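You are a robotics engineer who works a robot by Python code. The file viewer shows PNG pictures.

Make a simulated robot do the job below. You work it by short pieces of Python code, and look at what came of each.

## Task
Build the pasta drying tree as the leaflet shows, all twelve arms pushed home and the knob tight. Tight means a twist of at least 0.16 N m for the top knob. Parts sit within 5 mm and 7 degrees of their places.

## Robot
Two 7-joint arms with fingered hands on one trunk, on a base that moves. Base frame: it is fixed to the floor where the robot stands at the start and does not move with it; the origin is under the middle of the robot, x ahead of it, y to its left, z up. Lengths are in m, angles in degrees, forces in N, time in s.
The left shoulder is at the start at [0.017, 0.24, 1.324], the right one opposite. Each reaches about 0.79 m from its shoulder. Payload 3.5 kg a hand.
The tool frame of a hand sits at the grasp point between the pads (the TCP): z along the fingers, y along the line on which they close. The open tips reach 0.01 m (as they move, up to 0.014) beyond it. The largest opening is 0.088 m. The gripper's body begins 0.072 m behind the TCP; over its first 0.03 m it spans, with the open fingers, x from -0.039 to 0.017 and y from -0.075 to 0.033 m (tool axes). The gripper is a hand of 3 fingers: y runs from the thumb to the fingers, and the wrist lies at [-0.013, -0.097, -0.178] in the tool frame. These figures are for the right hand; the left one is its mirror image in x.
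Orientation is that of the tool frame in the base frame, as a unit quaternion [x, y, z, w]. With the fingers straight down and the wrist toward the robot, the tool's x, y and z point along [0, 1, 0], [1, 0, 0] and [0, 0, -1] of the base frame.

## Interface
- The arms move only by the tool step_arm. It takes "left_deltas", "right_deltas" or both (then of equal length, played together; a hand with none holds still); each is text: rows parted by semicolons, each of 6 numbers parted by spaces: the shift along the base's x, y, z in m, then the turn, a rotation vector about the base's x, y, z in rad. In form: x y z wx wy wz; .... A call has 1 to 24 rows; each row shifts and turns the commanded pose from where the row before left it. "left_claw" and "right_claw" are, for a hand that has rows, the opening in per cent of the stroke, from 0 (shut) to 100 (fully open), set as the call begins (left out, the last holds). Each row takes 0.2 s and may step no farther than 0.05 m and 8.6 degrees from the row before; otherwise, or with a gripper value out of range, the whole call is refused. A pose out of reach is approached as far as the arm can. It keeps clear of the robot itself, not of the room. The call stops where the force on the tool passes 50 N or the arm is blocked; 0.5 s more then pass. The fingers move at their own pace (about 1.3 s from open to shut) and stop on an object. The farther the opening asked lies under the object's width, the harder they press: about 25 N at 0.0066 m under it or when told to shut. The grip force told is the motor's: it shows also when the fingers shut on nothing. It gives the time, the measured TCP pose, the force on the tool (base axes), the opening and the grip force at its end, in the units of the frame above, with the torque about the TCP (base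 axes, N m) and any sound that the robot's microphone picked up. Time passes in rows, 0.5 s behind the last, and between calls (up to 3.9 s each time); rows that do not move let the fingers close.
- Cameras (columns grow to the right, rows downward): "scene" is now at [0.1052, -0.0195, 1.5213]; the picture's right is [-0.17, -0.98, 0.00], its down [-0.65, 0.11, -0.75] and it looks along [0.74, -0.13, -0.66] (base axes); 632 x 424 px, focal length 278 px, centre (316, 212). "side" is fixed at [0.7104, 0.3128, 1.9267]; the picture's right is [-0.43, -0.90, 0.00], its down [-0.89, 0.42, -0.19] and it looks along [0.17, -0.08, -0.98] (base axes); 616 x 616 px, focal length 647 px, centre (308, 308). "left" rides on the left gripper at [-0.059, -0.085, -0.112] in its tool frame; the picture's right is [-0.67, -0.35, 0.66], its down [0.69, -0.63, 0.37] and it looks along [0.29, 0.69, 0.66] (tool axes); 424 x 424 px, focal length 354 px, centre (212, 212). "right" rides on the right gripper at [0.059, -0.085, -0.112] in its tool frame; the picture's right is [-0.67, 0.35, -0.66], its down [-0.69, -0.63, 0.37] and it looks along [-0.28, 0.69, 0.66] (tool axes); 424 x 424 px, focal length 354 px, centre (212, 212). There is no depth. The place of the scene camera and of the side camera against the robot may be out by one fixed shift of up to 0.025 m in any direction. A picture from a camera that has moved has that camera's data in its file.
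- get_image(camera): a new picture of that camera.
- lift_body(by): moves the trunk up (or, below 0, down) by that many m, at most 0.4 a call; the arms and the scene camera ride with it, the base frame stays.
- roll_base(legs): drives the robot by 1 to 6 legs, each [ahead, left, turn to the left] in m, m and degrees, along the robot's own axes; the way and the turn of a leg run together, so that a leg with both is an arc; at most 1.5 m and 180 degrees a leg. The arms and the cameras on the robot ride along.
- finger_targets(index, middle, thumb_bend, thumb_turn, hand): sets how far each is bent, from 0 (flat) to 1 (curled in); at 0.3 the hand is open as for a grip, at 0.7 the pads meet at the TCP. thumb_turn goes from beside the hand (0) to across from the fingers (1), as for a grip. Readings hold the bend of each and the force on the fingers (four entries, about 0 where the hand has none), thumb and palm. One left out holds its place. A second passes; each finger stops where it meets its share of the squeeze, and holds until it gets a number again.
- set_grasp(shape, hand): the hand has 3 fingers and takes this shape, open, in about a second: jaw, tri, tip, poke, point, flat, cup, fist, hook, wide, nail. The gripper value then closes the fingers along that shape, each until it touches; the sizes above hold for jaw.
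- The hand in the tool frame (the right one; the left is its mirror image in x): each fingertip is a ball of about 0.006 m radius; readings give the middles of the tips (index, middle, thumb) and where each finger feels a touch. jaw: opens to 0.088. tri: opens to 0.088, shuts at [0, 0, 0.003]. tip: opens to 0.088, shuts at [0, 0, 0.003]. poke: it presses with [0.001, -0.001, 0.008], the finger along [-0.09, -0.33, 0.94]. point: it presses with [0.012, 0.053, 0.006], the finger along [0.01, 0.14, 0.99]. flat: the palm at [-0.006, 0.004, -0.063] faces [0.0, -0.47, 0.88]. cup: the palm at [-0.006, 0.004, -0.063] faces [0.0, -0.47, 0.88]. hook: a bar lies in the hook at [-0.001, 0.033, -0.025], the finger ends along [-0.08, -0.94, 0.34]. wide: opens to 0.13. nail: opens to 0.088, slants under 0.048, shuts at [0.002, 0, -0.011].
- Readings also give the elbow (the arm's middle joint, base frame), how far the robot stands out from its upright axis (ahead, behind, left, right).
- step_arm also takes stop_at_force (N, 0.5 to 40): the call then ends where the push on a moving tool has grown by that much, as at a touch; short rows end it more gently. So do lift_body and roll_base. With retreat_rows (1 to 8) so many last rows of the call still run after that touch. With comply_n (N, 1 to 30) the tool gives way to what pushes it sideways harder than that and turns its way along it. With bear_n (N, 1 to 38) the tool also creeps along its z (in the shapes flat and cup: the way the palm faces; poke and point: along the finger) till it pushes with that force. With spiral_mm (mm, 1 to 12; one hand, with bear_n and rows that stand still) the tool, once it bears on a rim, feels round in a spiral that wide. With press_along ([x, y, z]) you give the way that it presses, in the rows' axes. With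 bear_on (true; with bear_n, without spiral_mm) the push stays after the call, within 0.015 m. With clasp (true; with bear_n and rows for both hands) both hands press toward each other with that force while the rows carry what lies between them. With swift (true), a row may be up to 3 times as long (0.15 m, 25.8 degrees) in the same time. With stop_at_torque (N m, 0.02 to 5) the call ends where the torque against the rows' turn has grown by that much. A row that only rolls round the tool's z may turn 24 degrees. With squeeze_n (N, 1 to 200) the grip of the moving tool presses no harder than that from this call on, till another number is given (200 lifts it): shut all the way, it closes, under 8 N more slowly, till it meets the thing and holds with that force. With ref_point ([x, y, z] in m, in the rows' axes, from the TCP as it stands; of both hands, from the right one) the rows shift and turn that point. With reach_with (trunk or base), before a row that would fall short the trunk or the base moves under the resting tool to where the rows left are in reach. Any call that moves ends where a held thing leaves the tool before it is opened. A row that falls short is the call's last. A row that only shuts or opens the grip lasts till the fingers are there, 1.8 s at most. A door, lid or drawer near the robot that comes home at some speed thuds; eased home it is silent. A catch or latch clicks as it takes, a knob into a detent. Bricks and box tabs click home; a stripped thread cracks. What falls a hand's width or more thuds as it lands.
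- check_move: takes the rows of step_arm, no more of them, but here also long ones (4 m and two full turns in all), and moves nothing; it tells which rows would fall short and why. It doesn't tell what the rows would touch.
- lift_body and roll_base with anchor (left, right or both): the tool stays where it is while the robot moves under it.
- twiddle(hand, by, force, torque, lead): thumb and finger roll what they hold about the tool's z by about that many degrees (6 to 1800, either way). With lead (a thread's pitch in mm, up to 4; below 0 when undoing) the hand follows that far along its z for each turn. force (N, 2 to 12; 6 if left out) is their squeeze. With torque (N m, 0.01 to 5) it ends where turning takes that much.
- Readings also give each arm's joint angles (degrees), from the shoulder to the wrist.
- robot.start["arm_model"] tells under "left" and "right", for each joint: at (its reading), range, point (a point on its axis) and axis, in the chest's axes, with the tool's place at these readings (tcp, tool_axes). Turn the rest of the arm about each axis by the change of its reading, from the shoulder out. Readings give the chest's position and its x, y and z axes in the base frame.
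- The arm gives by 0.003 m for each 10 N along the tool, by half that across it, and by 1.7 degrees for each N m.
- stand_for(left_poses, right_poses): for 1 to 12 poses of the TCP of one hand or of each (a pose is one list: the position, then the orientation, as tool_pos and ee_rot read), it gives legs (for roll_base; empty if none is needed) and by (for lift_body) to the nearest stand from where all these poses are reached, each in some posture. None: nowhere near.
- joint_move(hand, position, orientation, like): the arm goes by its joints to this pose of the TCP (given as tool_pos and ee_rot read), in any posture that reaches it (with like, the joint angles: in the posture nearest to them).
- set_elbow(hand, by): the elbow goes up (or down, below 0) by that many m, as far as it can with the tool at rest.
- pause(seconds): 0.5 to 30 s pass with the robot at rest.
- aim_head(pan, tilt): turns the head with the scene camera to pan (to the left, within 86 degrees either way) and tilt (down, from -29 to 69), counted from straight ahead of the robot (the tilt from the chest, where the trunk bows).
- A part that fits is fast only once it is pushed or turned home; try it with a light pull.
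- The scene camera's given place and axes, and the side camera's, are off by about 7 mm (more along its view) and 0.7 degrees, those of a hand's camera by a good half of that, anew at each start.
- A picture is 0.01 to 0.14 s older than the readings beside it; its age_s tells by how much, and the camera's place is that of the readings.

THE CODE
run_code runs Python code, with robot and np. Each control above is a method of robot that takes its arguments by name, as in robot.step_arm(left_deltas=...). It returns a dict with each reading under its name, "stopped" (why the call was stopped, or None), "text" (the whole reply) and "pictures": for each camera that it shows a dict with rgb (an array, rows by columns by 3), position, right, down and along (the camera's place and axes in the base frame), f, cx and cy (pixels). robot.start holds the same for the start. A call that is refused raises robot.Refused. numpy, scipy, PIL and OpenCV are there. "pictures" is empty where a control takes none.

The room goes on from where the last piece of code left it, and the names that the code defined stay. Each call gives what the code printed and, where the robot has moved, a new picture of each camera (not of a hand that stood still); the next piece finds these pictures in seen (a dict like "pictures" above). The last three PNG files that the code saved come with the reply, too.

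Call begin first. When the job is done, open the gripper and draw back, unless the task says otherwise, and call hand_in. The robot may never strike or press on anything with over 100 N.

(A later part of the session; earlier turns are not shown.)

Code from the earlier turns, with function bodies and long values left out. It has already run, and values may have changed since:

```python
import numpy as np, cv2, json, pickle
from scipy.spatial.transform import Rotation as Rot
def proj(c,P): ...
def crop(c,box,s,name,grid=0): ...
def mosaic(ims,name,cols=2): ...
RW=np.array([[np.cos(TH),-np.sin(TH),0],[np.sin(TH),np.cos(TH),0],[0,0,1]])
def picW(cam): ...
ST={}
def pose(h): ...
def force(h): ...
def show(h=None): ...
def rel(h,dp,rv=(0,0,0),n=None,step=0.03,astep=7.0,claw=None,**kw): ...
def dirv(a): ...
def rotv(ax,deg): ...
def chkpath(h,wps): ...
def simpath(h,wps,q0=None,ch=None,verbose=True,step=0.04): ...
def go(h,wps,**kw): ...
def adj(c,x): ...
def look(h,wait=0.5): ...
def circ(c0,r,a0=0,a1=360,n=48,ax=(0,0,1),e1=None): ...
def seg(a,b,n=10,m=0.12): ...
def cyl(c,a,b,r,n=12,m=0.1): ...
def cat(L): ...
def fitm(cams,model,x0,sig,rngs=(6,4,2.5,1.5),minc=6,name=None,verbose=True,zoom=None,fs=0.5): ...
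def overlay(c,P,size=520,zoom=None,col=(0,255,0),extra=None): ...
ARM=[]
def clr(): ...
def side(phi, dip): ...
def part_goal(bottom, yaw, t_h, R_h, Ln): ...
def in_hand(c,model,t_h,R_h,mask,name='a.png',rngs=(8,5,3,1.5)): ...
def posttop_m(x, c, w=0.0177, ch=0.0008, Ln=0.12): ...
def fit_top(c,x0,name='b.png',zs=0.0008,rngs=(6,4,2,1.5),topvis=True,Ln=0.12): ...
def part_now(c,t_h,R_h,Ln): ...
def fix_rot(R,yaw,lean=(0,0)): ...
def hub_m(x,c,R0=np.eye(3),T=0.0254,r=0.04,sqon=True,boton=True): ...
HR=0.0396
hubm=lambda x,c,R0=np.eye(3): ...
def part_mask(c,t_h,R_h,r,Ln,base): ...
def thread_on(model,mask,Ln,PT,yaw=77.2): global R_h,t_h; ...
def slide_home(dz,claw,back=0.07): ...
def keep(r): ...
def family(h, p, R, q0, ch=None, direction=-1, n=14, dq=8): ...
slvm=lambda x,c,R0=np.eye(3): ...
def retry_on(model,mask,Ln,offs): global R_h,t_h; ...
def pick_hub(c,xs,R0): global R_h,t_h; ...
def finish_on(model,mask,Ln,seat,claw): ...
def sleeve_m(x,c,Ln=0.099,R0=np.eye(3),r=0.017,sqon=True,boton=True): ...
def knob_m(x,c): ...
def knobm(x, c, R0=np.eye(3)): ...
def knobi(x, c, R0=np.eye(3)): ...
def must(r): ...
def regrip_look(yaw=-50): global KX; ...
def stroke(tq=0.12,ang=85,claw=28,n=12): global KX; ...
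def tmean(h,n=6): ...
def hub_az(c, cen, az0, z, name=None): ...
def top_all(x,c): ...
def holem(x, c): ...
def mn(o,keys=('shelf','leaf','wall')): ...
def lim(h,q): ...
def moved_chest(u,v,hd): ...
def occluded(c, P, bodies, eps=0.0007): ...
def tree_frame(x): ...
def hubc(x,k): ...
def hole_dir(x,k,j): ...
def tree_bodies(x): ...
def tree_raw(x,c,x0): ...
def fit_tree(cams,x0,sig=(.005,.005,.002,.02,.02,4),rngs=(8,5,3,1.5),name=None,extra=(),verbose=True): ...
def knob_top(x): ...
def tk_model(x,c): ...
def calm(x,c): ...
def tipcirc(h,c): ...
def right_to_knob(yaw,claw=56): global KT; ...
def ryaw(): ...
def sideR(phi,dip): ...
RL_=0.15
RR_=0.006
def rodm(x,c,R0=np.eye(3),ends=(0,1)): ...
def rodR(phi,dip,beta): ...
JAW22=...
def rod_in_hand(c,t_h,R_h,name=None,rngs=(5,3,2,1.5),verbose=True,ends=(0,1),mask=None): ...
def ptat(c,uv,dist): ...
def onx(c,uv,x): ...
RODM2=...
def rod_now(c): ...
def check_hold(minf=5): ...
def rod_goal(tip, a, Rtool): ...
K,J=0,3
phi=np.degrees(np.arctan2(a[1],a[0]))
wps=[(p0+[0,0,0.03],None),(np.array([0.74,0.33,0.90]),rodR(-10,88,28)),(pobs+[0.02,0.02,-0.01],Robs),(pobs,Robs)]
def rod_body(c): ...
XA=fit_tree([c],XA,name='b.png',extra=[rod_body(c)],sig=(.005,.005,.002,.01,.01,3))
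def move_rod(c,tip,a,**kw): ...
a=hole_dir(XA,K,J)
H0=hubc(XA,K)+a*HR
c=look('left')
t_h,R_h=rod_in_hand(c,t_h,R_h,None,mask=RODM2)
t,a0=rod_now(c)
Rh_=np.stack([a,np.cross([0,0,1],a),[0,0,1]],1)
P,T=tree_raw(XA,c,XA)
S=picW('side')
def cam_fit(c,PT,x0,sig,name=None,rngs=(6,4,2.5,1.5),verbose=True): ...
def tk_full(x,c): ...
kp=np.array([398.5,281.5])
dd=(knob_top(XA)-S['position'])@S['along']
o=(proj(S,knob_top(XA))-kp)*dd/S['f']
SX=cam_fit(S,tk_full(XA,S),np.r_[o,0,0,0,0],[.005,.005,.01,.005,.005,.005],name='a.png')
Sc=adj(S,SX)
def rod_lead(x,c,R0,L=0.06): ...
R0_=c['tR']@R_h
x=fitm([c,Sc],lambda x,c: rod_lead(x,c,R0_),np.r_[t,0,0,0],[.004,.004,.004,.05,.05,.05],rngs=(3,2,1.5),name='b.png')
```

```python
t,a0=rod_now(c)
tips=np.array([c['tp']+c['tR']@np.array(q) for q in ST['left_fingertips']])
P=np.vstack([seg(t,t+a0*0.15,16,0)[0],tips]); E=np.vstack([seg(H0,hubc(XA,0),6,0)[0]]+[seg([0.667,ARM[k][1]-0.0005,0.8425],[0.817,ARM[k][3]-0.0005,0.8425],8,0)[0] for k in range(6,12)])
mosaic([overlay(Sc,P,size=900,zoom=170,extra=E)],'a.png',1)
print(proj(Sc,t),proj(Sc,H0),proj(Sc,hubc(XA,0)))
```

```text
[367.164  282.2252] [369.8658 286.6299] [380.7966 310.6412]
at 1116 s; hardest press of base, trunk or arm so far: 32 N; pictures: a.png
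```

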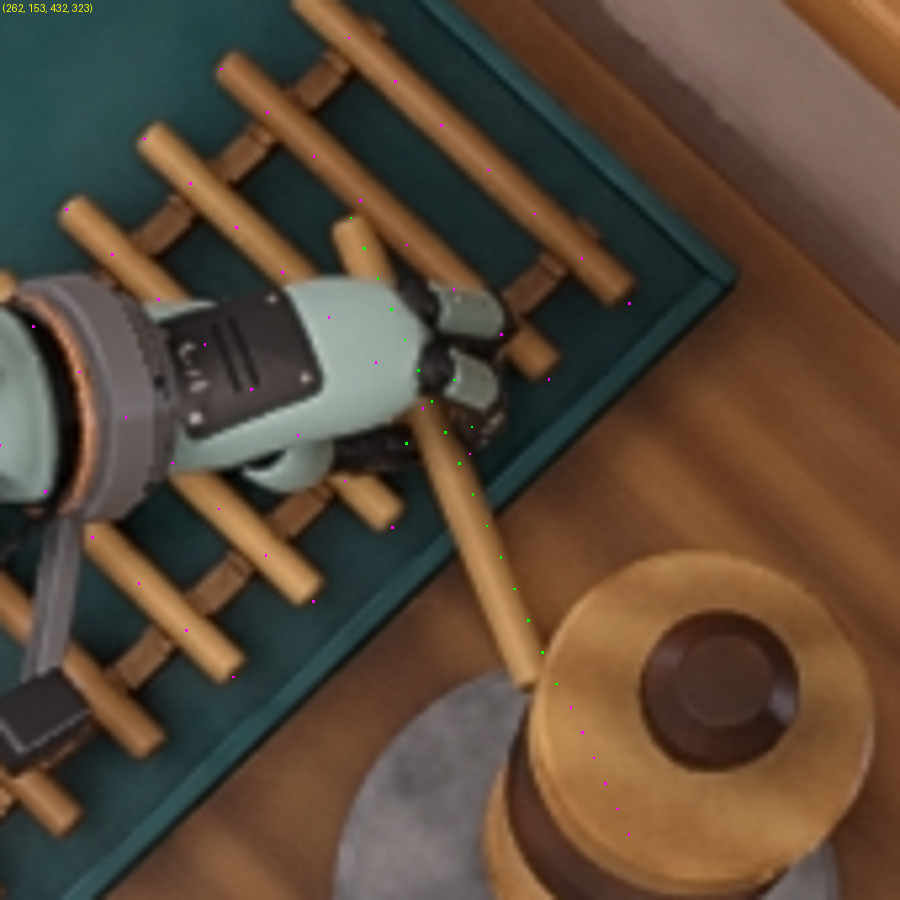

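```python
def rodf(x,c,R0):
    global RR_,RL_
    r0,l0=RR_,RL_; RR_,RL_=x[6],x[7]
    try:
        if c.get('lead'):
            R=Rot.from_rotvec(x[3:6]).as_matrix()@R0; t=np.asarray(x[:3]); a=R[:,0]
            return cat([cyl(c,t+a*0.008,t+a*0.06,x[8],20,0.02),cyl(c,t+a*0.135,t+a*0.146,x[8],4,0.02)])
        return rodm(x,c,R0)
    finally: RR_,RL_=r0,l0
PTS=tk_full(XA,S); RT=cat([cyl(Sc,[0.667,ARM[k][1]-0.0005,0.8425],[0.817,ARM[k][3]-0.0005,0.8425],0.0052,10) for k in (1,2,3,10,11)]+[circ([u_,ARM[k][1 if u_<0.7 else 3]-0.0005,0.8425],0.003,-20,20,3,e1=np.array([1.,0,0])*(1 if u_>0.7 else -1)) for k in (1,2,3,10,11) for u_ in (0.670,0.814)])
SX=cam_fit(S,cat([PTS,RT]),SX,[.005,.005,.01,.005,.005,.005],name='a.png',rngs=(3,2,1.5)); Sc=adj(S,SX); Sc['lead']=True
x=fitm([c,Sc],lambda x,c: rodf(x,c,R0_),np.r_[x[:6],0.0058,0.15,0.0052],[.004,.004,.004,.05,.05,.05,.0005,.003,.001],rngs=(3,2,1.5),name='b.png')
Rx=Rot.from_rotvec(x[3:6]).as_matrix()@R0_
print('r %.5f L %.4f'%(x[6],x[7]),'tip in hole frame',Rh_.T@(x[:3]-H0),'axis',Rh_.T@Rx[:,0]); tt=c['tR'].T@(x[:3]-c['tp']); aa=c['tR'].T@Rx[:,0]; print('tool',tt,aa,tt+aa*0.085,ST['left_fingertips'])
x1=fitm([c],lambda x,c: rodf(x,c,R0_),np.r_[x[:6],0.0058,0.15,0.0052],[.004,.004,.004,.05,.05,.05,.0005,.00001,.001],rngs=(3,2,1.5))
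Rx=Rot.from_rotvec(x1[3:6]).as_matrix()@R0_
print('r %.5f L %.4f'%(x1[6],x1[7]),'tip in hole frame',Rh_.T@(x1[:3]-H0),'axis',Rh_.T@Rx[:,0])
```

```text
fit [-0.0132 -0.0114  0.0268 -0.0092  0.0022 -0.0008 -0.      0.     -0.    ] sd [0.0007 0.001  0.0008 0.001  0.0007 0.0013 0.     0.     0.    ] n 382 med|r| 0.31 inl 0.82
fit [ 0.5865  0.1969  0.9617  0.0049  0.0161 -0.0318  0.0058  0.1468  0.0051] sd [0.0002 0.0002 0.0001 0.0468 0.0195 0.0038 0.     0.0005 0.0001] n 99 med|r| 0.11 inl 0.96
r 0.00576 L 0.1468 tip in hole frame [0.0095 0.0074 0.0017] axis [ 0.9989 -0.0436 -0.0154]
tool [-0.0818 -0.0036  0.0012] [ 0.9986  0.0356 -0.0397] [ 0.003  -0.0006 -0.0022] [[-0.0051, 0.0096, 0.0027], [0.0102, 0.0102, 0.0037], [0.0001, -0.0101, 0.0027]]
fit [ 0.584   0.1931  0.9595  0.0024  0.0097 -0.0187  0.0059  0.15    0.0052] sd [0.0012 0.0019 0.0011 0.0467 0.0207 0.0171 0.0001 0.     0.001 ] n 50 med|r| 0.08 inl 0.96
r 0.00593 L 0.1500 tip in hole frame [ 0.0085  0.003  -0.0005] axis [ 0.9995 -0.0304 -0.0086]
at 1116 s; hardest press of base, trunk or arm so far: 32 N; pictures: a.png, b.png
```

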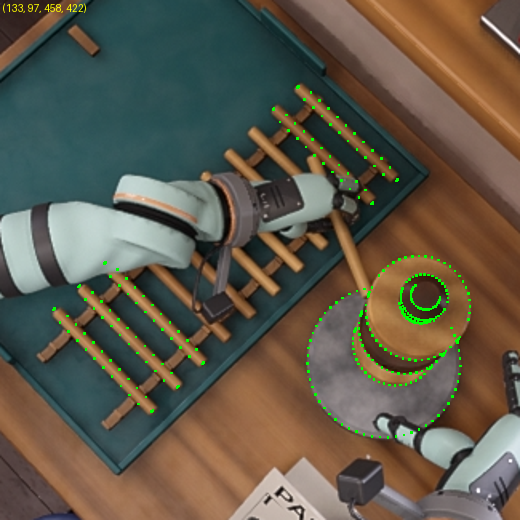

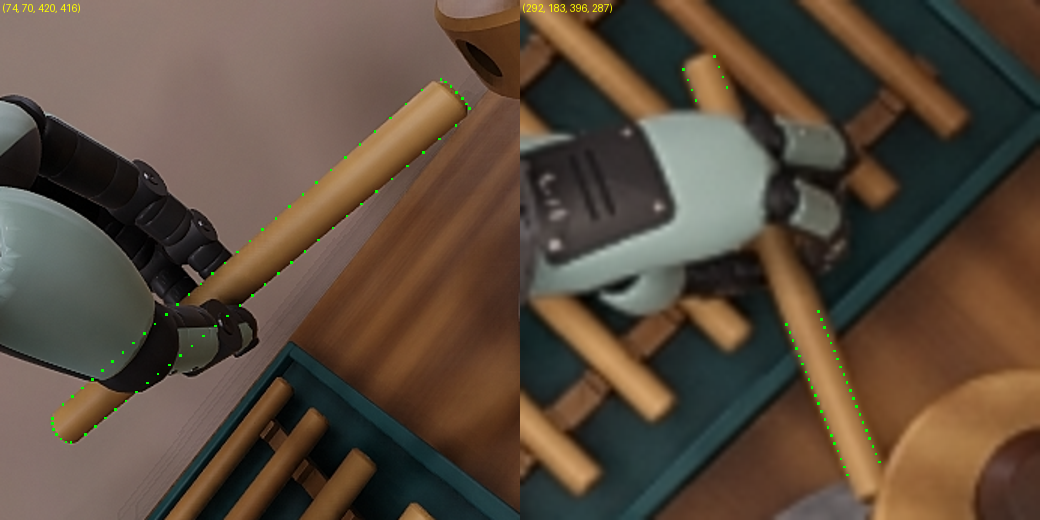

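```python
RR_=0.00588
def rod_joint(c,S_,name=None,verbose=True,L=0.06):
    global t_h,R_h
    c['mask']=RODM2; Sc=adj(S_,SX); Sc['lead']=True; t,a0=rod_now(c); R0_=c['tR']@R_h
    x=fitm([c,Sc],lambda x,c: rodf(x,c,R0_),np.r_[t,0,0,0,0.0058,0.148,0.0051],[.004,.004,.004,.05,.05,.05,.0002,.002,.0003],rngs=(4,3,2,1.5),name=name,verbose=False)
    Rx=Rot.from_rotvec(x[3:6]).as_matrix()@R0_; t_h=c['tR'].T@(x[:3]-c['tp']); R_h=c['tR'].T@Rx
    if verbose: print('r %.5f L %.4f'%(x[6],x[7]),'tip in hole frame',Rh_.T@(x[:3]-H0),'axis',Rh_.T@Rx[:,0],'pads',t_h+R_h[:,0]*((0.002-t_h[0])/R_h[0,0]))
    return x[:3],Rx[:,0]
Rx=Rot.from_rotvec(x[3:6]).as_matrix()@R0_; t_h=c['tR'].T@(x[:3]-c['tp']); R_h=c['tR'].T@Rx
must(move_rod(c,H0+a*0.005+Rh_[:,1]*0.001,a,n=5,stop_at_force=2)); check_hold(3)
c=look('left'); S=picW('side'); rod_joint(c,S,'b.png'); print(ST['left_finger forces'],ST['left_opening'],ST.get('left_touch'))
t,a0=rod_now(c); P,T=tree_raw(XA,c,XA)
mosaic([overlay(c,np.vstack([circ(t,0.0048,ax=a0,n=20)[0],circ(H0-a*0.0015,0.0062,ax=a,n=20)[0]]),zoom=100,extra=P)],'a.png',1)
```

```text
r 0.00574 L 0.1459 tip in hole frame [ 0.0041 -0.0008  0.0001] axis [0.9997 0.0208 0.0186] pads [ 0.002  -0.0008 -0.0027]
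[3.8, 1.5, 0.0, 0.0, 5.4, 0.0] 0.0088 [[-0.0051, 0.0057, 0.0016], [0.0083, 0.0059, 0.0019], [-0.0007, -0.005, 0.0019]]
at 1118 s; hardest press of base, trunk or arm so far: 32 N; pictures: scene, left, side, b.png, a.png
```

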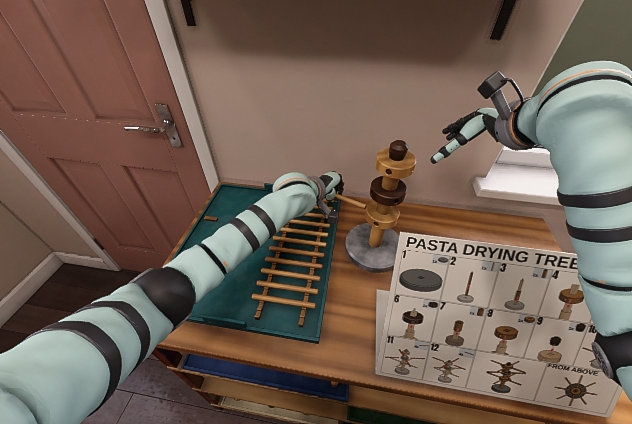

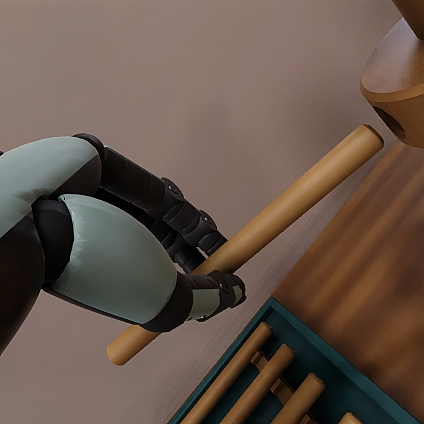

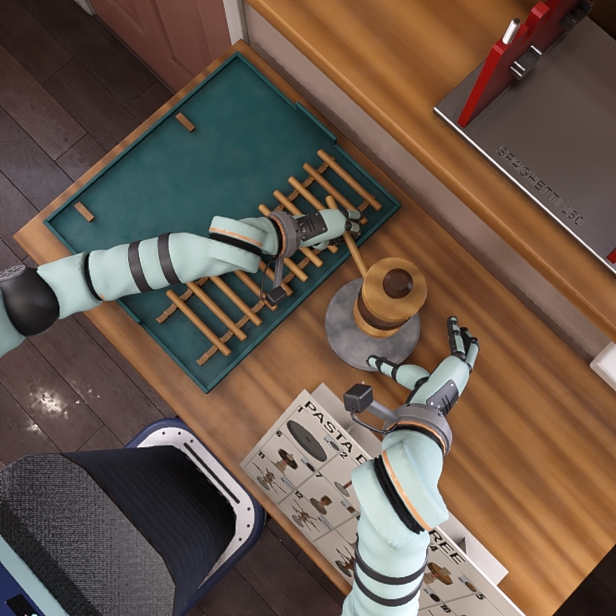

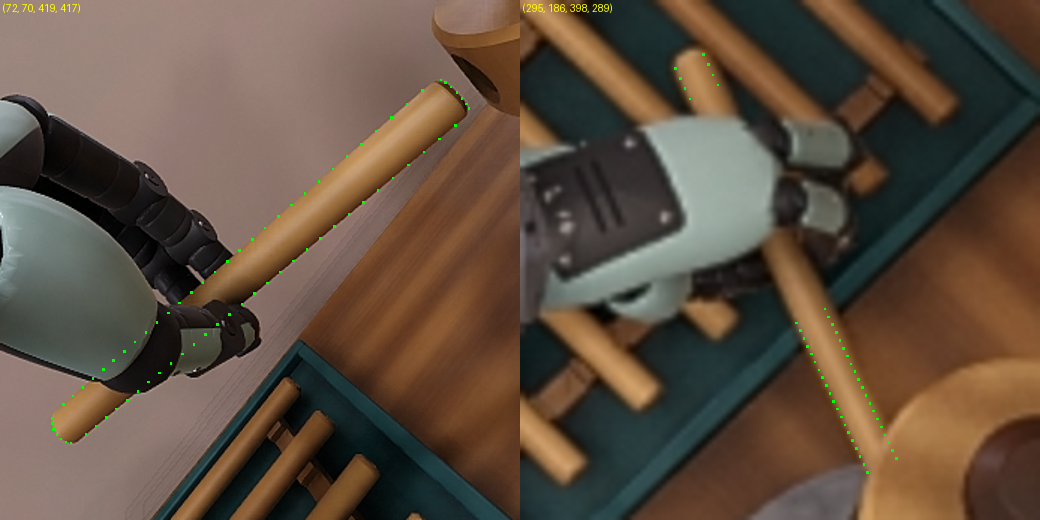

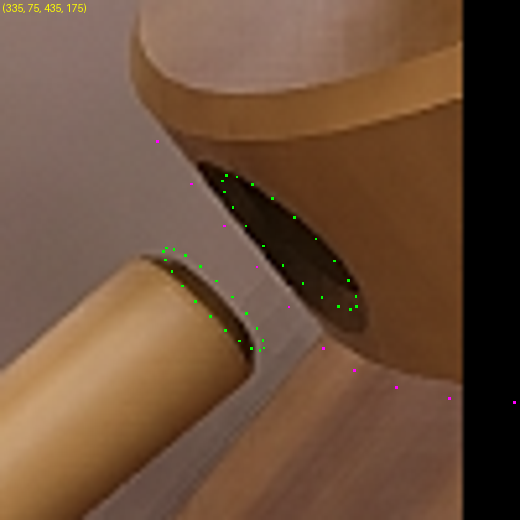

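```python
must(rel('left',Rh_[:,1]*0.0015,n=1))
p0=pose('left')[0]
r=rel('left',-a*0.022,n=14,stop_at_force=2); print('went',(p0-pose('left')[0])@a,'F',Rh_.T@force('left'),ST['left_finger forces'])
c=look('left'); S=picW('side'); print(Rh_.T@RW.T@np.array(ST['left_mean force']))
crop(c,(300,50,424,174),6,'a.png')
```

```text
STOPPED: stopped in row 6 (left hand): the held thing left the tool; the commanded pose is now the measured one
NOTE: heard: thud
went 0.008078848733013925 F [ 0.3118 -0.2877  0.    ] [0.0, 0.1, 0.0, 0.1, 0.0, 0.0]
[ 0.0247 -0.0891  0.36  ]
at 1121 s; hardest press of base, trunk or arm so far: 32 N; pictures: scene, left, side, a.png
```

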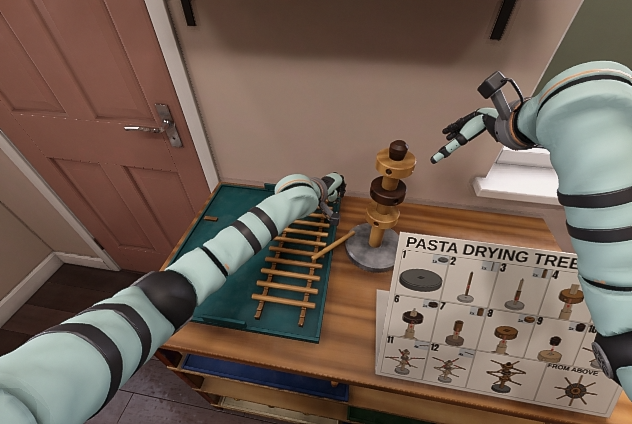

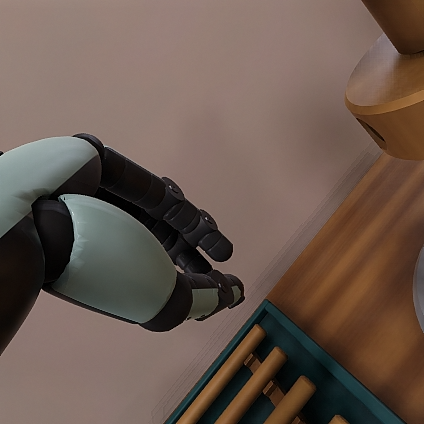

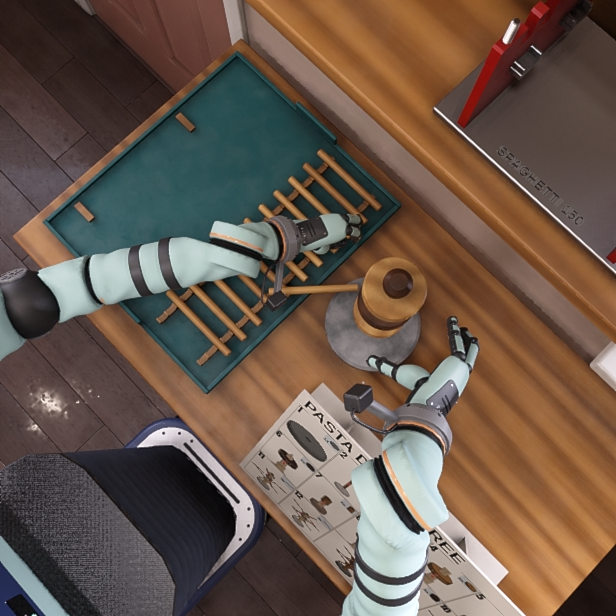

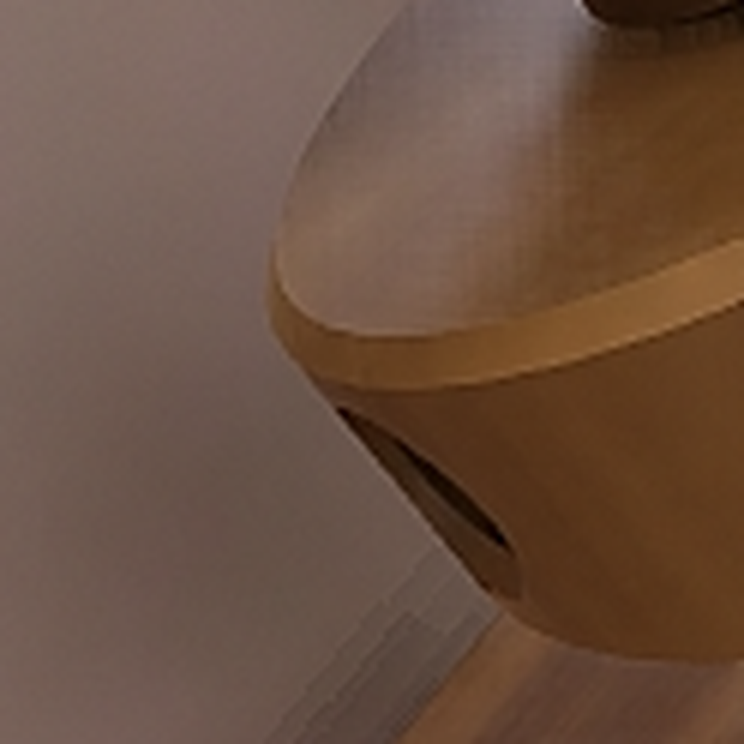

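```python
print({k:v for k,v in ST.items() if k.startswith('left') and k not in('left_ee_rot','left_joint angles')})
Rr=side(10,70)
must(go('left',[(np.array([0.70,0.22,0.97]),rodR(-5,80,10)),(np.array([0.68,0.28,0.93]),Rr)],claw=30)); show('left')
c=look('left'); S=picW('side'); crop(S,(240,220,400,380),6,'a.png',grid=20)
```

```text
{'left_tool_pos': [0.9546, 0.1411, 0.9596], 'left_wrist_force': [1.1, -0.2, 0.4], 'left_mean force': [0.02, -0.09, 0.36], 'left_wrist_torque': [0.02, 0.04, -0.01], 'left_opening': 0.0072, 'left_grasp_force': 0.0, 'left_shape': 'jaw', 'left_bend': [0.67, 0.67, 0.67, 1.0], 'left_finger forces': [0.1, 0.0, 0.1, 0.0, 0.0, 0.0], 'left_fingertips': [[-0.0049, 0.0091, 0.0037], [0.0096, 0.0096, 0.0037], [-0.0001, -0.0096, 0.0019]], 'left_elbow': [1.0311, 0.5885, 1.0714]}
left p [0.68   0.2807 0.9284] y [ 0.176 -0.984  0.001] z [-0.338 -0.062 -0.939] F [0.6 0.1 0. ] T [-0.   -0.01  0.02] open 0.0268 grip 0.0 q [29.6, 12.9, -19.2, 92.1, 36.9, -85.0, 71.0]
at 1123 s; hardest press of base, trunk or arm so far: 32 N; pictures: scene, left, side, a.png
```

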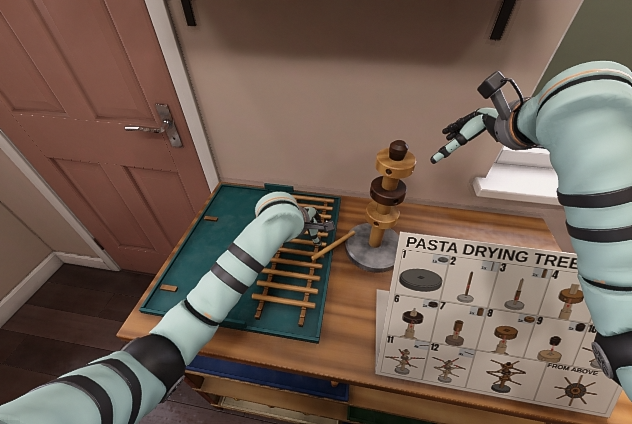

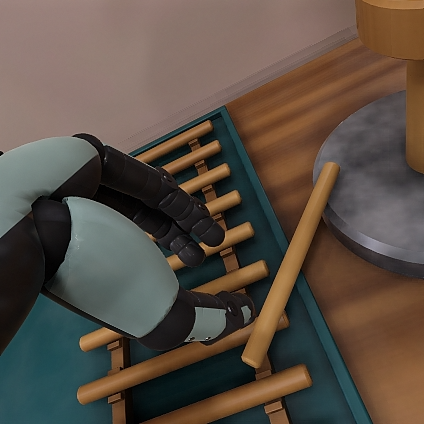

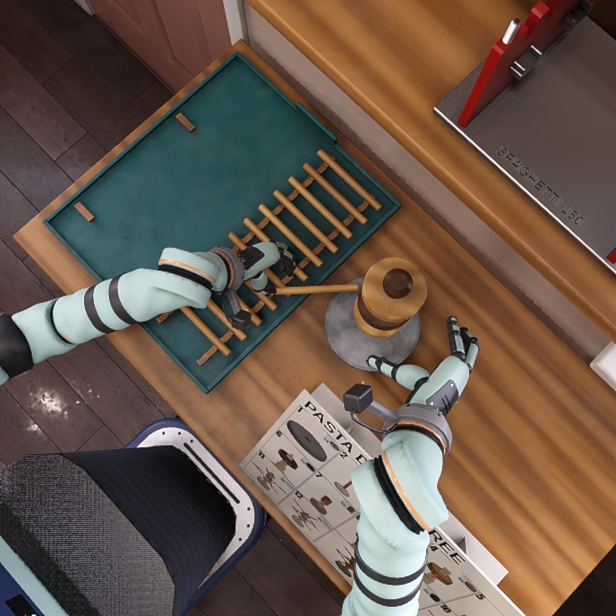

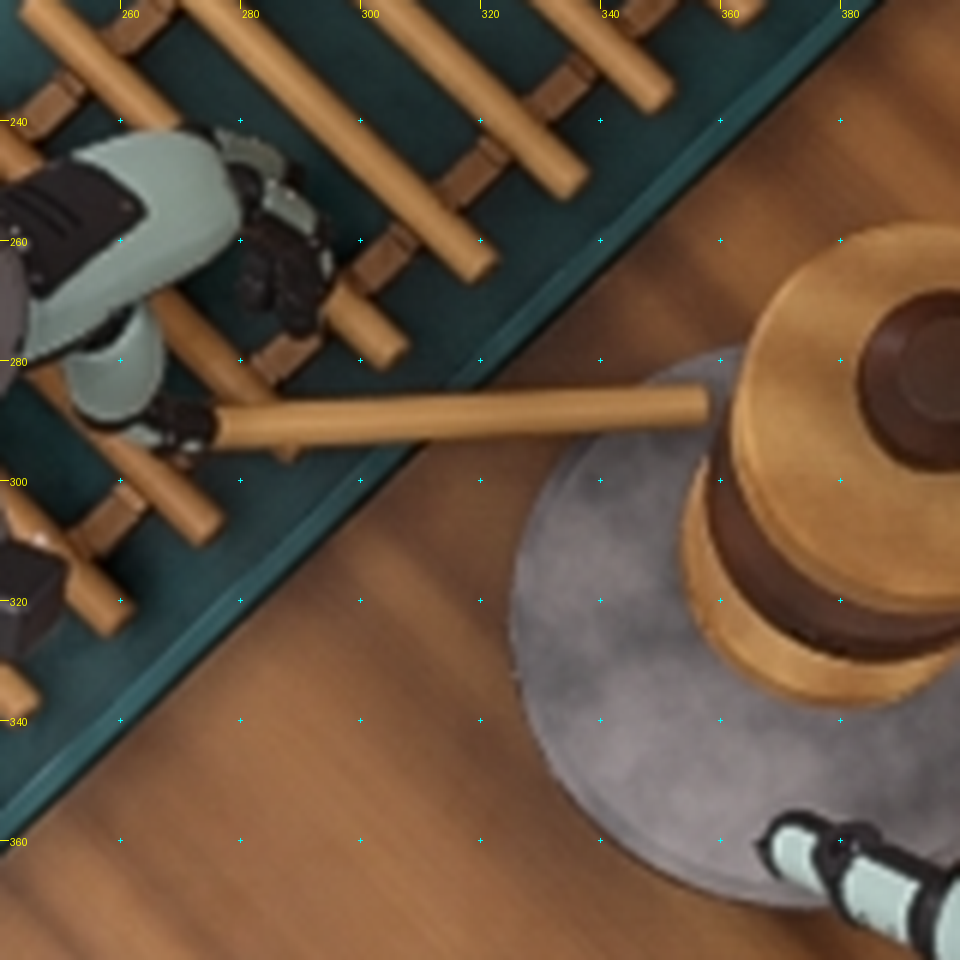

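```python
PP=np.array([0.002,0.002,0.003]); GT=0.009
k=1; tip=np.array([0.6665,ARM[k][1]-0.0006,0.8425]); ra=dirv(0.55)
RP=side(3,30)
pg=tip+ra*(RL_-GT)-RP@PP
wps=[(np.array([0.76,0.36,0.93]),side(5,55)),(pg+[0.03,0,0.035],RP),(pg+[0.028,0,0.012],RP)]
simpath('left',wps+[(pg,RP)]); print(chkpath('left',wps+[(pg,RP)]))
must(go('left',wps[:2],claw=21)); must(go('left',wps[2:],stop_at_force=2.5)); show('left'); clr()
c=look('left'); c['mask']=JAW22; R0_=rotv([0,0,1],0.55)
xr=fitm([c],lambda x,c: rodm(x,c,R0_),np.r_[tip,0,0,0],[.004,.004,.001,.001,.003,.01],rngs=(8,5,3,1.5),name='a.png')
```

```text
[0.76 0.36 0.93] [ 10.  25.  -9. 108.  59. -73.  56.] err 0.000 0.0 {'counter': 0.096, 'wall': 0.291, 'shelf': 0.338, 'leaf': 0.162, 'tray': 0.062, 'post': 0.127} elbow [0.94 0.73 1.  ]
   [0.839 0.418 0.881] [ -3.  23.   9.  92. 103. -68.  16.] err 0.000 0.0 {'counter': 0.044, 'wall': 0.359, 'shelf': 0.432, 'leaf': 0.269, 'tray': 0.01, 'post': 0.223} elbow [0.94 0.8  0.98]
   [0.837 0.418 0.858] [ -2.  21.   9.  87. 104. -68.  11.] err 0.000 0.0 {'counter': 0.021, 'wall': 0.388, 'shelf': 0.508, 'leaf': 0.308, 'tray': -0.013, 'post': 0.269} elbow [0.93 0.8  0.98]
   [0.809 0.418 0.846] [ -2.  17.   7.  87. 100. -65.   9.] err 0.000 0.0 {'counter': 0.009, 'wall': 0.388, 'shelf': 0.518, 'leaf': 0.281, 'tray': -0.016, 'post': 0.244} elbow [0.91 0.8  0.97]
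every row is in reach
left fingertips at the last pose, as now bent (base frame): [[1.03, 0.412, 0.85], [1.037, 0.415, 0.837], [1.019, 0.45, 0.845]]
left p [0.8377 0.4176 0.8595] y [ 0.052 -0.999 -0.007] z [-0.866 -0.042 -0.498] F [-0.3 -1.2  0.2] T [-0.01  0.01 -0.02] open 0.018 grip 0.1 q [-2.7, 28.0, 1.2, 87.5, 108.3, -58.9, 8.8]
left {'counter': 0.023, 'wall': 0.39, 'shelf': 0.507, 'leaf': 0.31, 'tray': -0.011, 'post': 0.272} elbow [0.96 0.8  0.99]
right {'counter': 0.232, 'wall': 0.232, 'shelf': 0.135, 'leaf': 0.106, 'tray': 0.362, 'post': 0.06} elbow [0.26 0.55 1.11]
fit [ 0.6637  0.413   0.84   -0.      0.0002 -0.0009] sd [0.0008 0.0009 0.0012 0.001  0.0029 0.0028] n 53 med|r| 0.21 inl 0.91
at 1128 s; hardest press of base, trunk or arm so far: 32 N; pictures: scene, left, side, a.png
```

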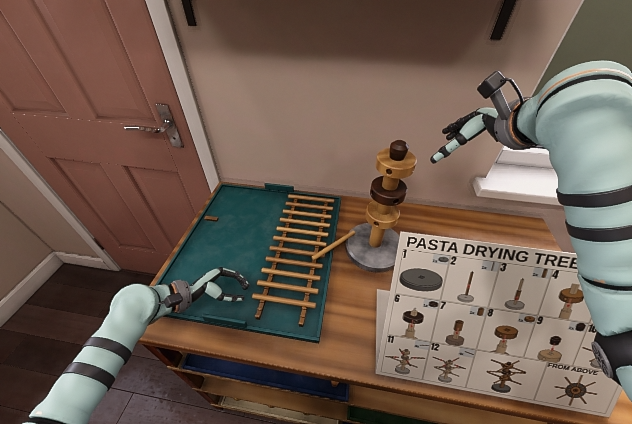

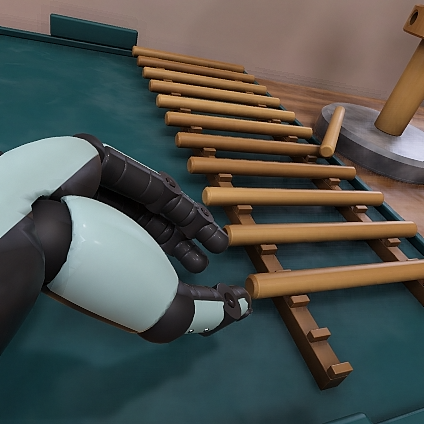

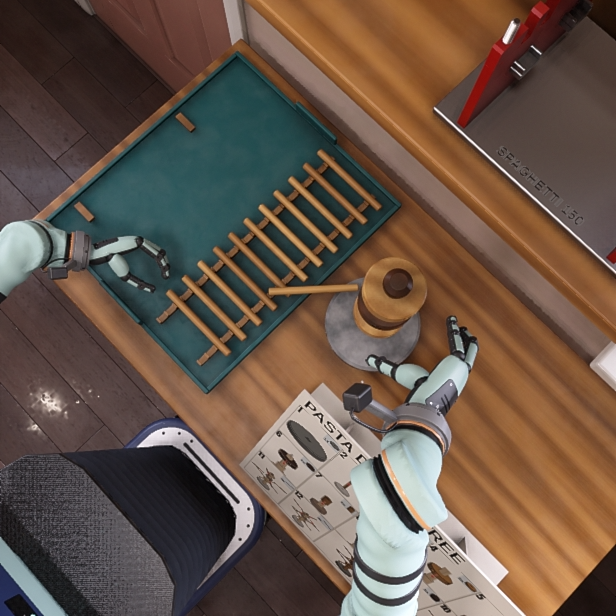

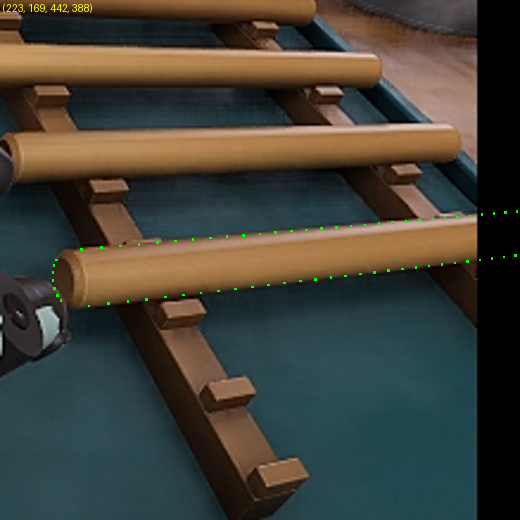

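```python
V=[c]
for p,Rr in [([0.79,0.42,0.885],side(0,45)),([0.735,0.40,0.89],rodR(0,80,-10)),([0.75,0.44,0.875],rodR(0,75,22))]:
    must(go('left',[(np.array(p),Rr)])); cc=look('left'); cc['mask']=JAW22; V.append(cc)
def rod_free(x,c):
    global RR_,RL_
    r0,l0=RR_,RL_; RR_,RL_=x[6],x[7]
    try: return rodm(x,c,rotv([0,0,1],0.55))
    finally: RR_,RL_=r0,l0
for k in (1,2):
    x=fitm(V,rod_free,np.r_[0.6665,ARM[k][1]-0.0006,0.8435,0,0,0,0.0058,0.15],[.004,.004,.003,.001,.01,.01,.0005,.003],rngs=(6,4,2.5,1.5),name='a.png' if k==1 else None); print('r %.5f'%x[6])
    for cc in V:
        y=fitm([cc],rod_free,x,[.004,.004,.00001,.001,.001,.001,.0005,.003],rngs=(3,2,1.5),verbose=False); print('    ',y[:3],'r %.5f L %.4f'%(y[6],y[7]))
```

```text
fit [ 0.6669  0.4157  0.8437 -0.      0.0002  0.0009  0.0058  0.1493] sd [0.0001 0.0001 0.0002 0.001  0.0019 0.0011 0.     0.0002] n 215 med|r| 0.25 inl 0.90
r 0.00582
     [0.667  0.4157 0.8437] r 0.00568 L 0.1494
     [0.6673 0.4157 0.8437] r 0.00572 L 0.1493
     [0.6669 0.4158 0.8437] r 0.00589 L 0.1491
     [0.6669 0.4158 0.8437] r 0.00591 L 0.1502
fit [ 0.6673  0.38    0.8438  0.     -0.0025  0.0009  0.0057  0.149 ] sd [0.0001 0.0002 0.0002 0.001  0.0031 0.0031 0.     0.0004] n 206 med|r| 0.29 inl 0.83
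r 0.00573
     [0.6669 0.3795 0.8438] r 0.00535 L 0.1490
     [0.6673 0.3799 0.8438] r 0.00551 L 0.1490
     [0.6672 0.3801 0.8438] r 0.00582 L 0.1490
     [0.6672 0.38   0.8438] r 0.00585 L 0.1490
at 1133 s; hardest press of base, trunk or arm so far: 32 N; pictures: scene, left, side, a.png
```

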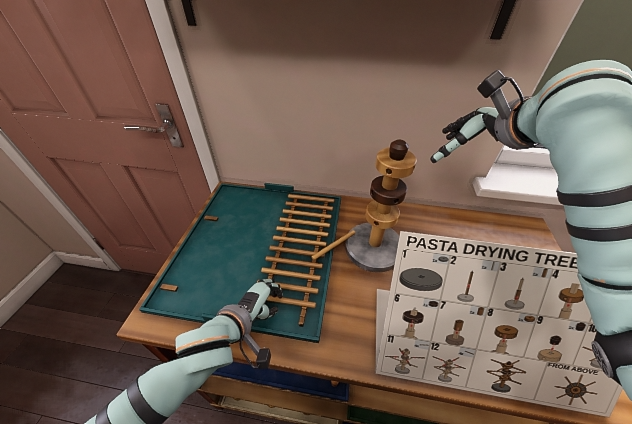

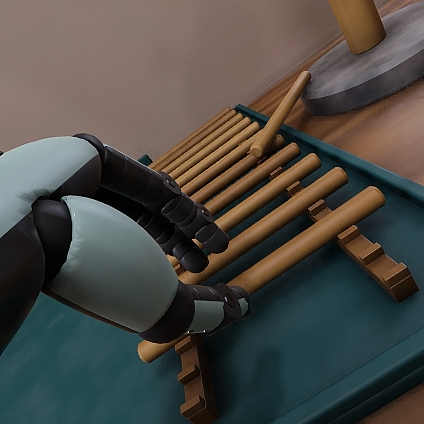

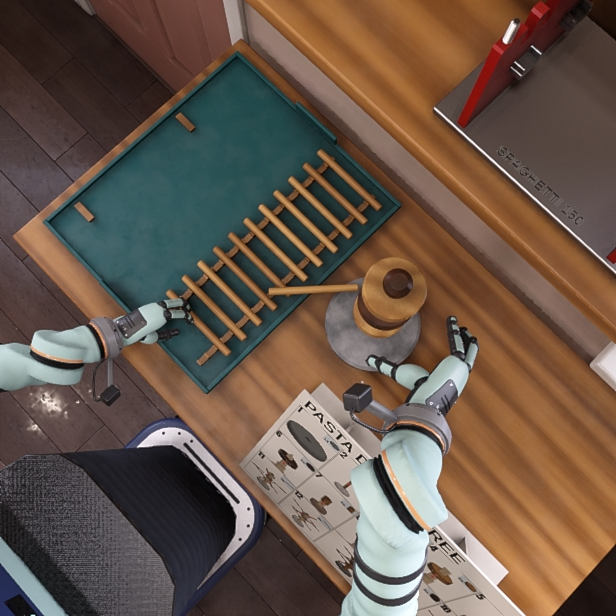

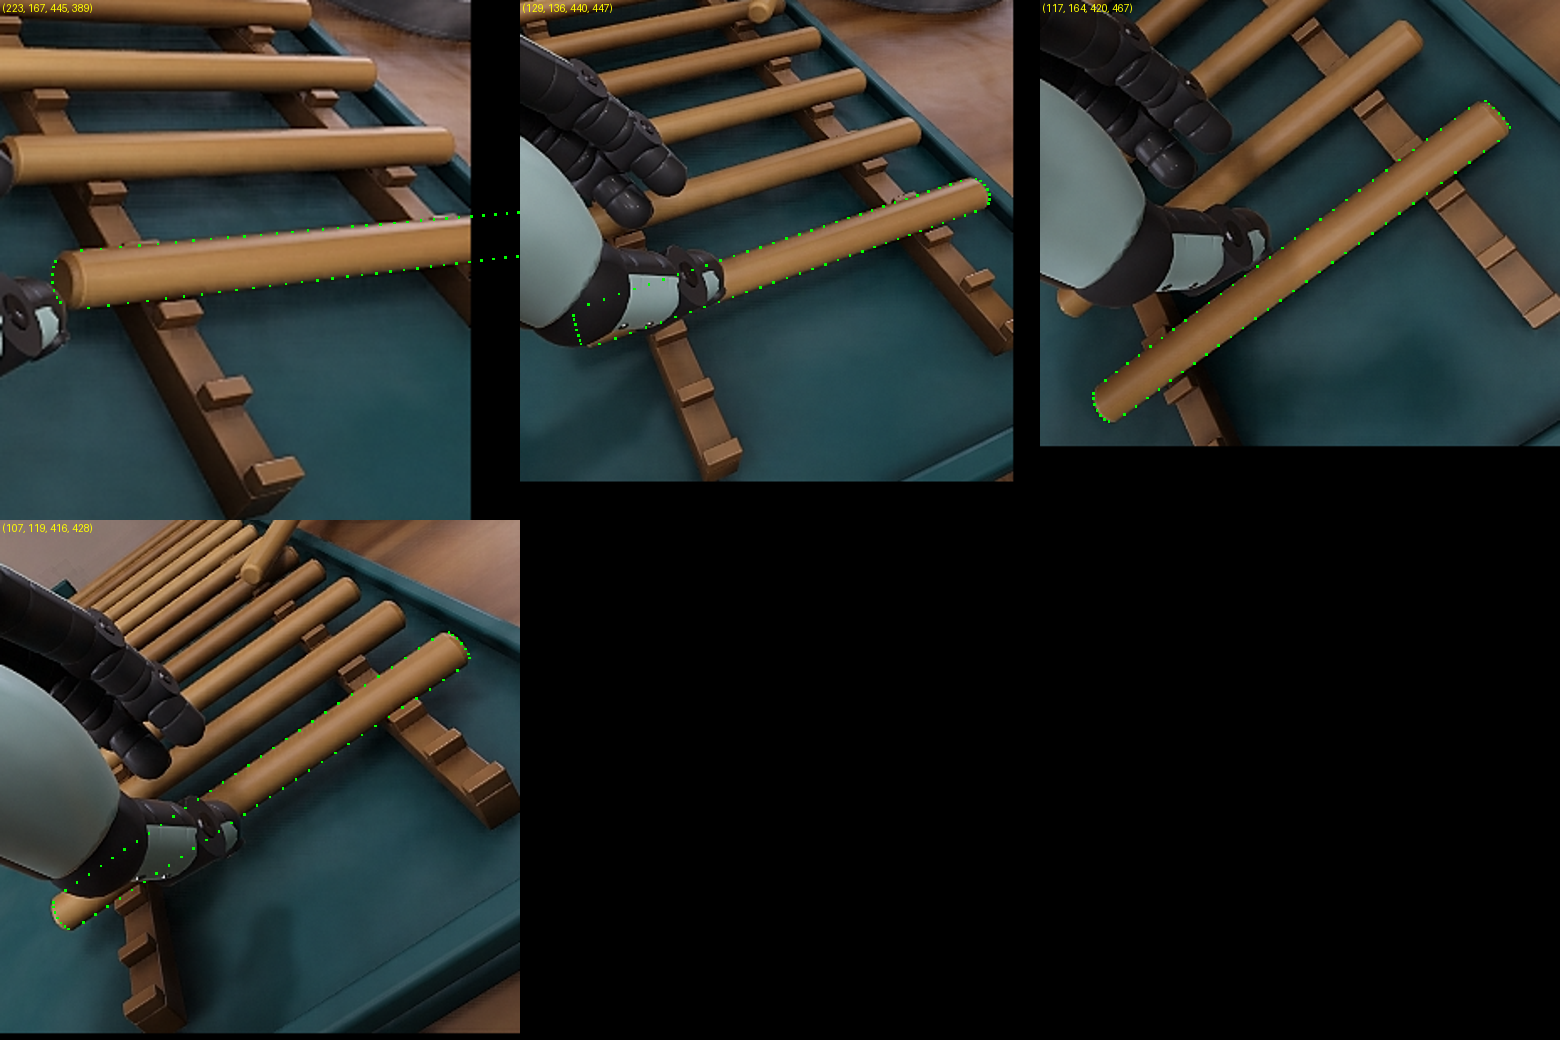

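```python
RR_=0.0058; RL_=0.1495; RZ=0.8437
def fit_racked(c,tip,name=None,verbose=True):
    x=fitm([c],lambda x,c: rodm(x,c,rotv([0,0,1],0.55)),np.r_[tip[:2],RZ,0,0,0],[.004,.004,.00005,.001,.0005,.004],rngs=(7,4,2.5,1.5),name=name,verbose=verbose)
    return x[:3],(Rot.from_rotvec(x[3:]).as_matrix()@rotv([0,0,1],0.55))
k=1; tip=np.array([0.667,0.4157,RZ]); RP=side(3,28)
pg=tip+ra*(RL_-GT)-RP@PP
must(go('left',[(np.array([0.82,0.425,0.885]),side(3,45)),(pg+[0.024,0,0.012],RP)],stop_at_force=2.5))
c=look('left'); c['mask']=JAW22; tip,Rrod=fit_racked(c,tip)
gp=tip+Rrod[:,0]*(RL_-GT); d=gp-(c['tp']+c['tR']@PP); print(d)
must(rel('left',d+[0.019,0,0.003],n=3,stop_at_force=2))
c=look('left'); c['mask']=JAW22; tip,Rrod=fit_racked(c,tip,'a.png'); gp=tip+Rrod[:,0]*(RL_-GT); d=gp-(c['tp']+c['tR']@PP); print(d)
r=rel('left',d,n=8,stop_at_force=1.8); show('left'); print(ST['left_finger forces'],ST.get('left_touch'))
c=look('left',0); c['mask']=JAW22; t2,_=fit_racked(c,tip,'b.png'); print(c['tR'].T@(t2+Rrod[:,0]*(RL_-GT)-c['tp']))
```

```text
fit [ 0.6666  0.4168  0.8437 -0.      0.      0.0002] sd [0.0003 0.0002 0.0001 0.001  0.0005 0.0019] n 54 med|r| 0.28 inl 0.83
[-0.0245  0.001  -0.0103]
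fit [ 0.6635  0.4161  0.8437 -0.      0.      0.0001] sd [0.0002 0.0002 0.0001 0.001  0.0005 0.002 ] n 56 med|r| 0.37 inl 0.88
[-0.0227  0.0008 -0.0028]
left p [0.8059 0.4192 0.8467] y [ 0.051 -0.999 -0.001] z [-0.884 -0.044 -0.466] F [-0.3  0.5  0.3] T [ 0.02 -0.02 -0.02] open 0.018 grip 0.1 q [38.7, 64.7, -91.0, 88.5, 53.2, 34.5, 64.2]
[0.1, 0.1, 0.0, 0.1, 0.1, 0.0] None
fit [ 0.6643  0.4162  0.8437 -0.      0.     -0.0002] sd [0.0002 0.0002 0.0001 0.001  0.0005 0.0023] n 57 med|r| 0.40 inl 0.81
[0.0018 0.0024 0.0027]
at 1142 s; hardest press of base, trunk or arm so far: 32 N; pictures: scene, left, side, a.png, b.png
```

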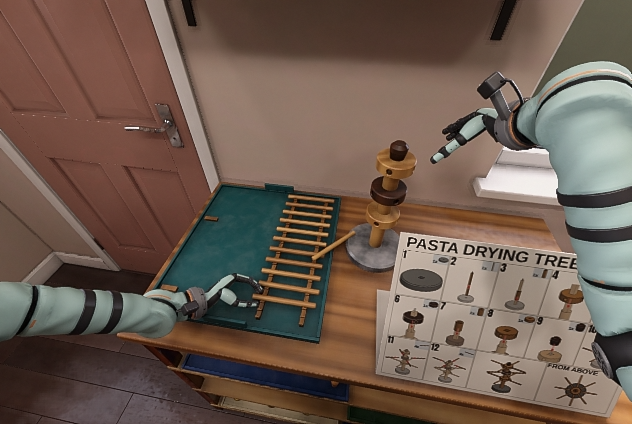

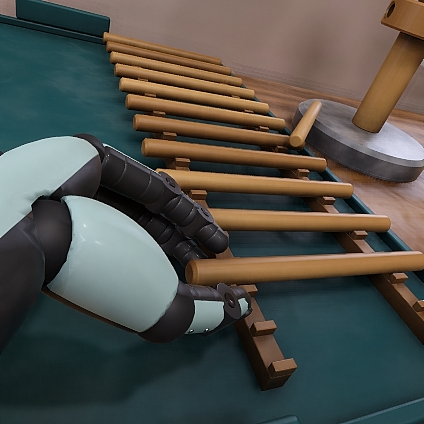

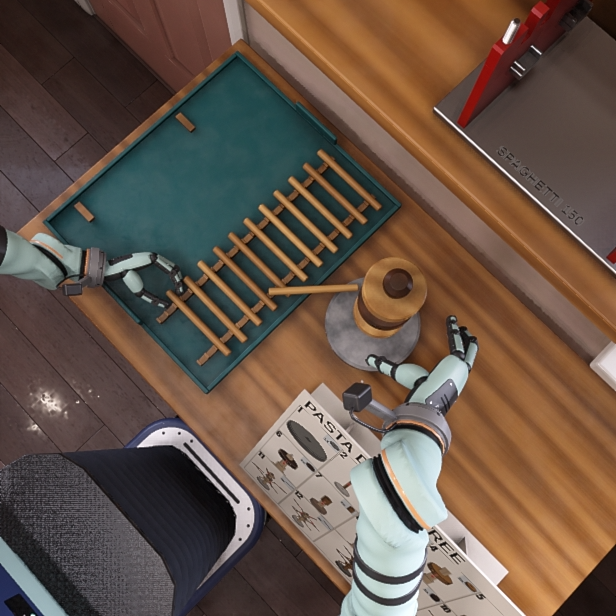

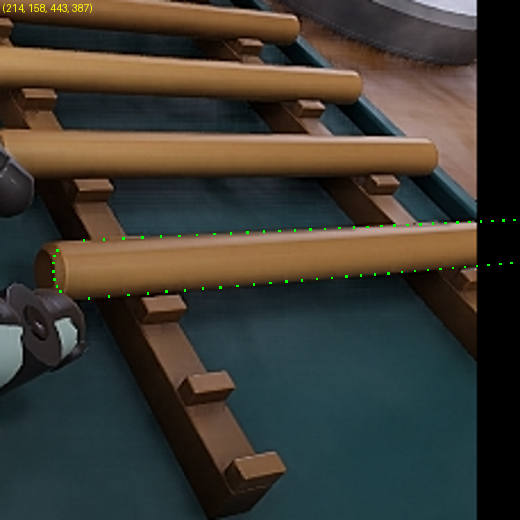

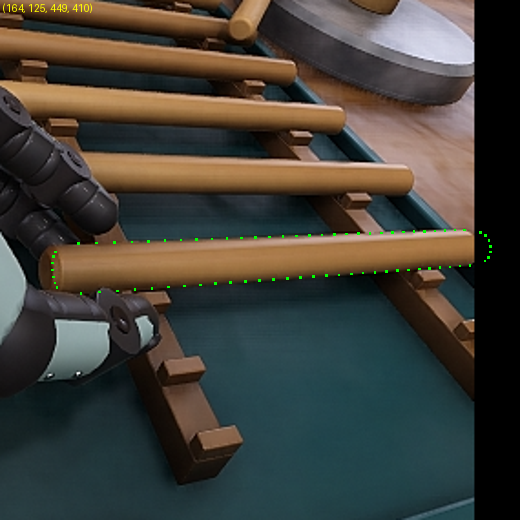

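```python
tip=np.array([0.667,0.4162,RZ]); clr()
must(rel('left',[0,0,0],n=6,claw=0,squeeze_n=4)); show('left'); print(ST['left_finger forces'],ST['left_fingertips'],ST.get('left_touch'))
c=look('left',1.0); print(ST['left_opening'],ST['left_finger forces'],ST['left_fingertips'],ST.get('left_touch'))
t_h=c['tR'].T@(tip-c['tp']); R_h=c['tR'].T@Rrod
crop(np.clip((c['rgb']/255.)**0.6*255,0,255).astype(np.uint8),(130,170,424,350),4,'a.png',grid=20)
```

```text
left {'counter': 0.012, 'wall': 0.391, 'shelf': 0.474, 'leaf': 0.278, 'tray': -0.016, 'post': 0.243} elbow [1.07 0.66 1.15]
right {'counter': 0.232, 'wall': 0.232, 'shelf': 0.136, 'leaf': 0.106, 'tray': 0.362, 'post': 0.06} elbow [0.26 0.55 1.11]
left p [0.8057 0.4193 0.8466] y [ 0.05  -0.999  0.002] z [-0.884 -0.045 -0.465] F [ 0.6 -2.2  2. ] T [-0.01 -0.02  0.02] open 0.0051 grip 4.1 q [38.6, 64.6, -90.9, 88.5, 53.2, 34.5, 64.1]
[3.9, 1.8, 0.0, 0.0, 3.9, 0.1] [[-0.0055, 0.0077, 0.003], [0.0107, 0.0076, 0.0045], [0.0003, -0.0104, 0.0014]] [[-0.0032, 0.0049, 0.0048], [0.0075, 0.0049, 0.0017], [0.0006, -0.0052, 0.0032]]
0.0051 [4.5, 2.0, 0.0, 0.0, 3.7, 0.1] [[-0.0055, 0.0077, 0.003], [0.0107, 0.0076, 0.0045], [0.0003, -0.0104, 0.0014]] [[-0.0034, 0.0041, 0.0048], [0.0067, 0.0051, 0.002], [0.0007, -0.0056, 0.0027]]
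at 1146 s; hardest press of base, trunk or arm so far: 32 N; pictures: scene, left, side, a.png
```

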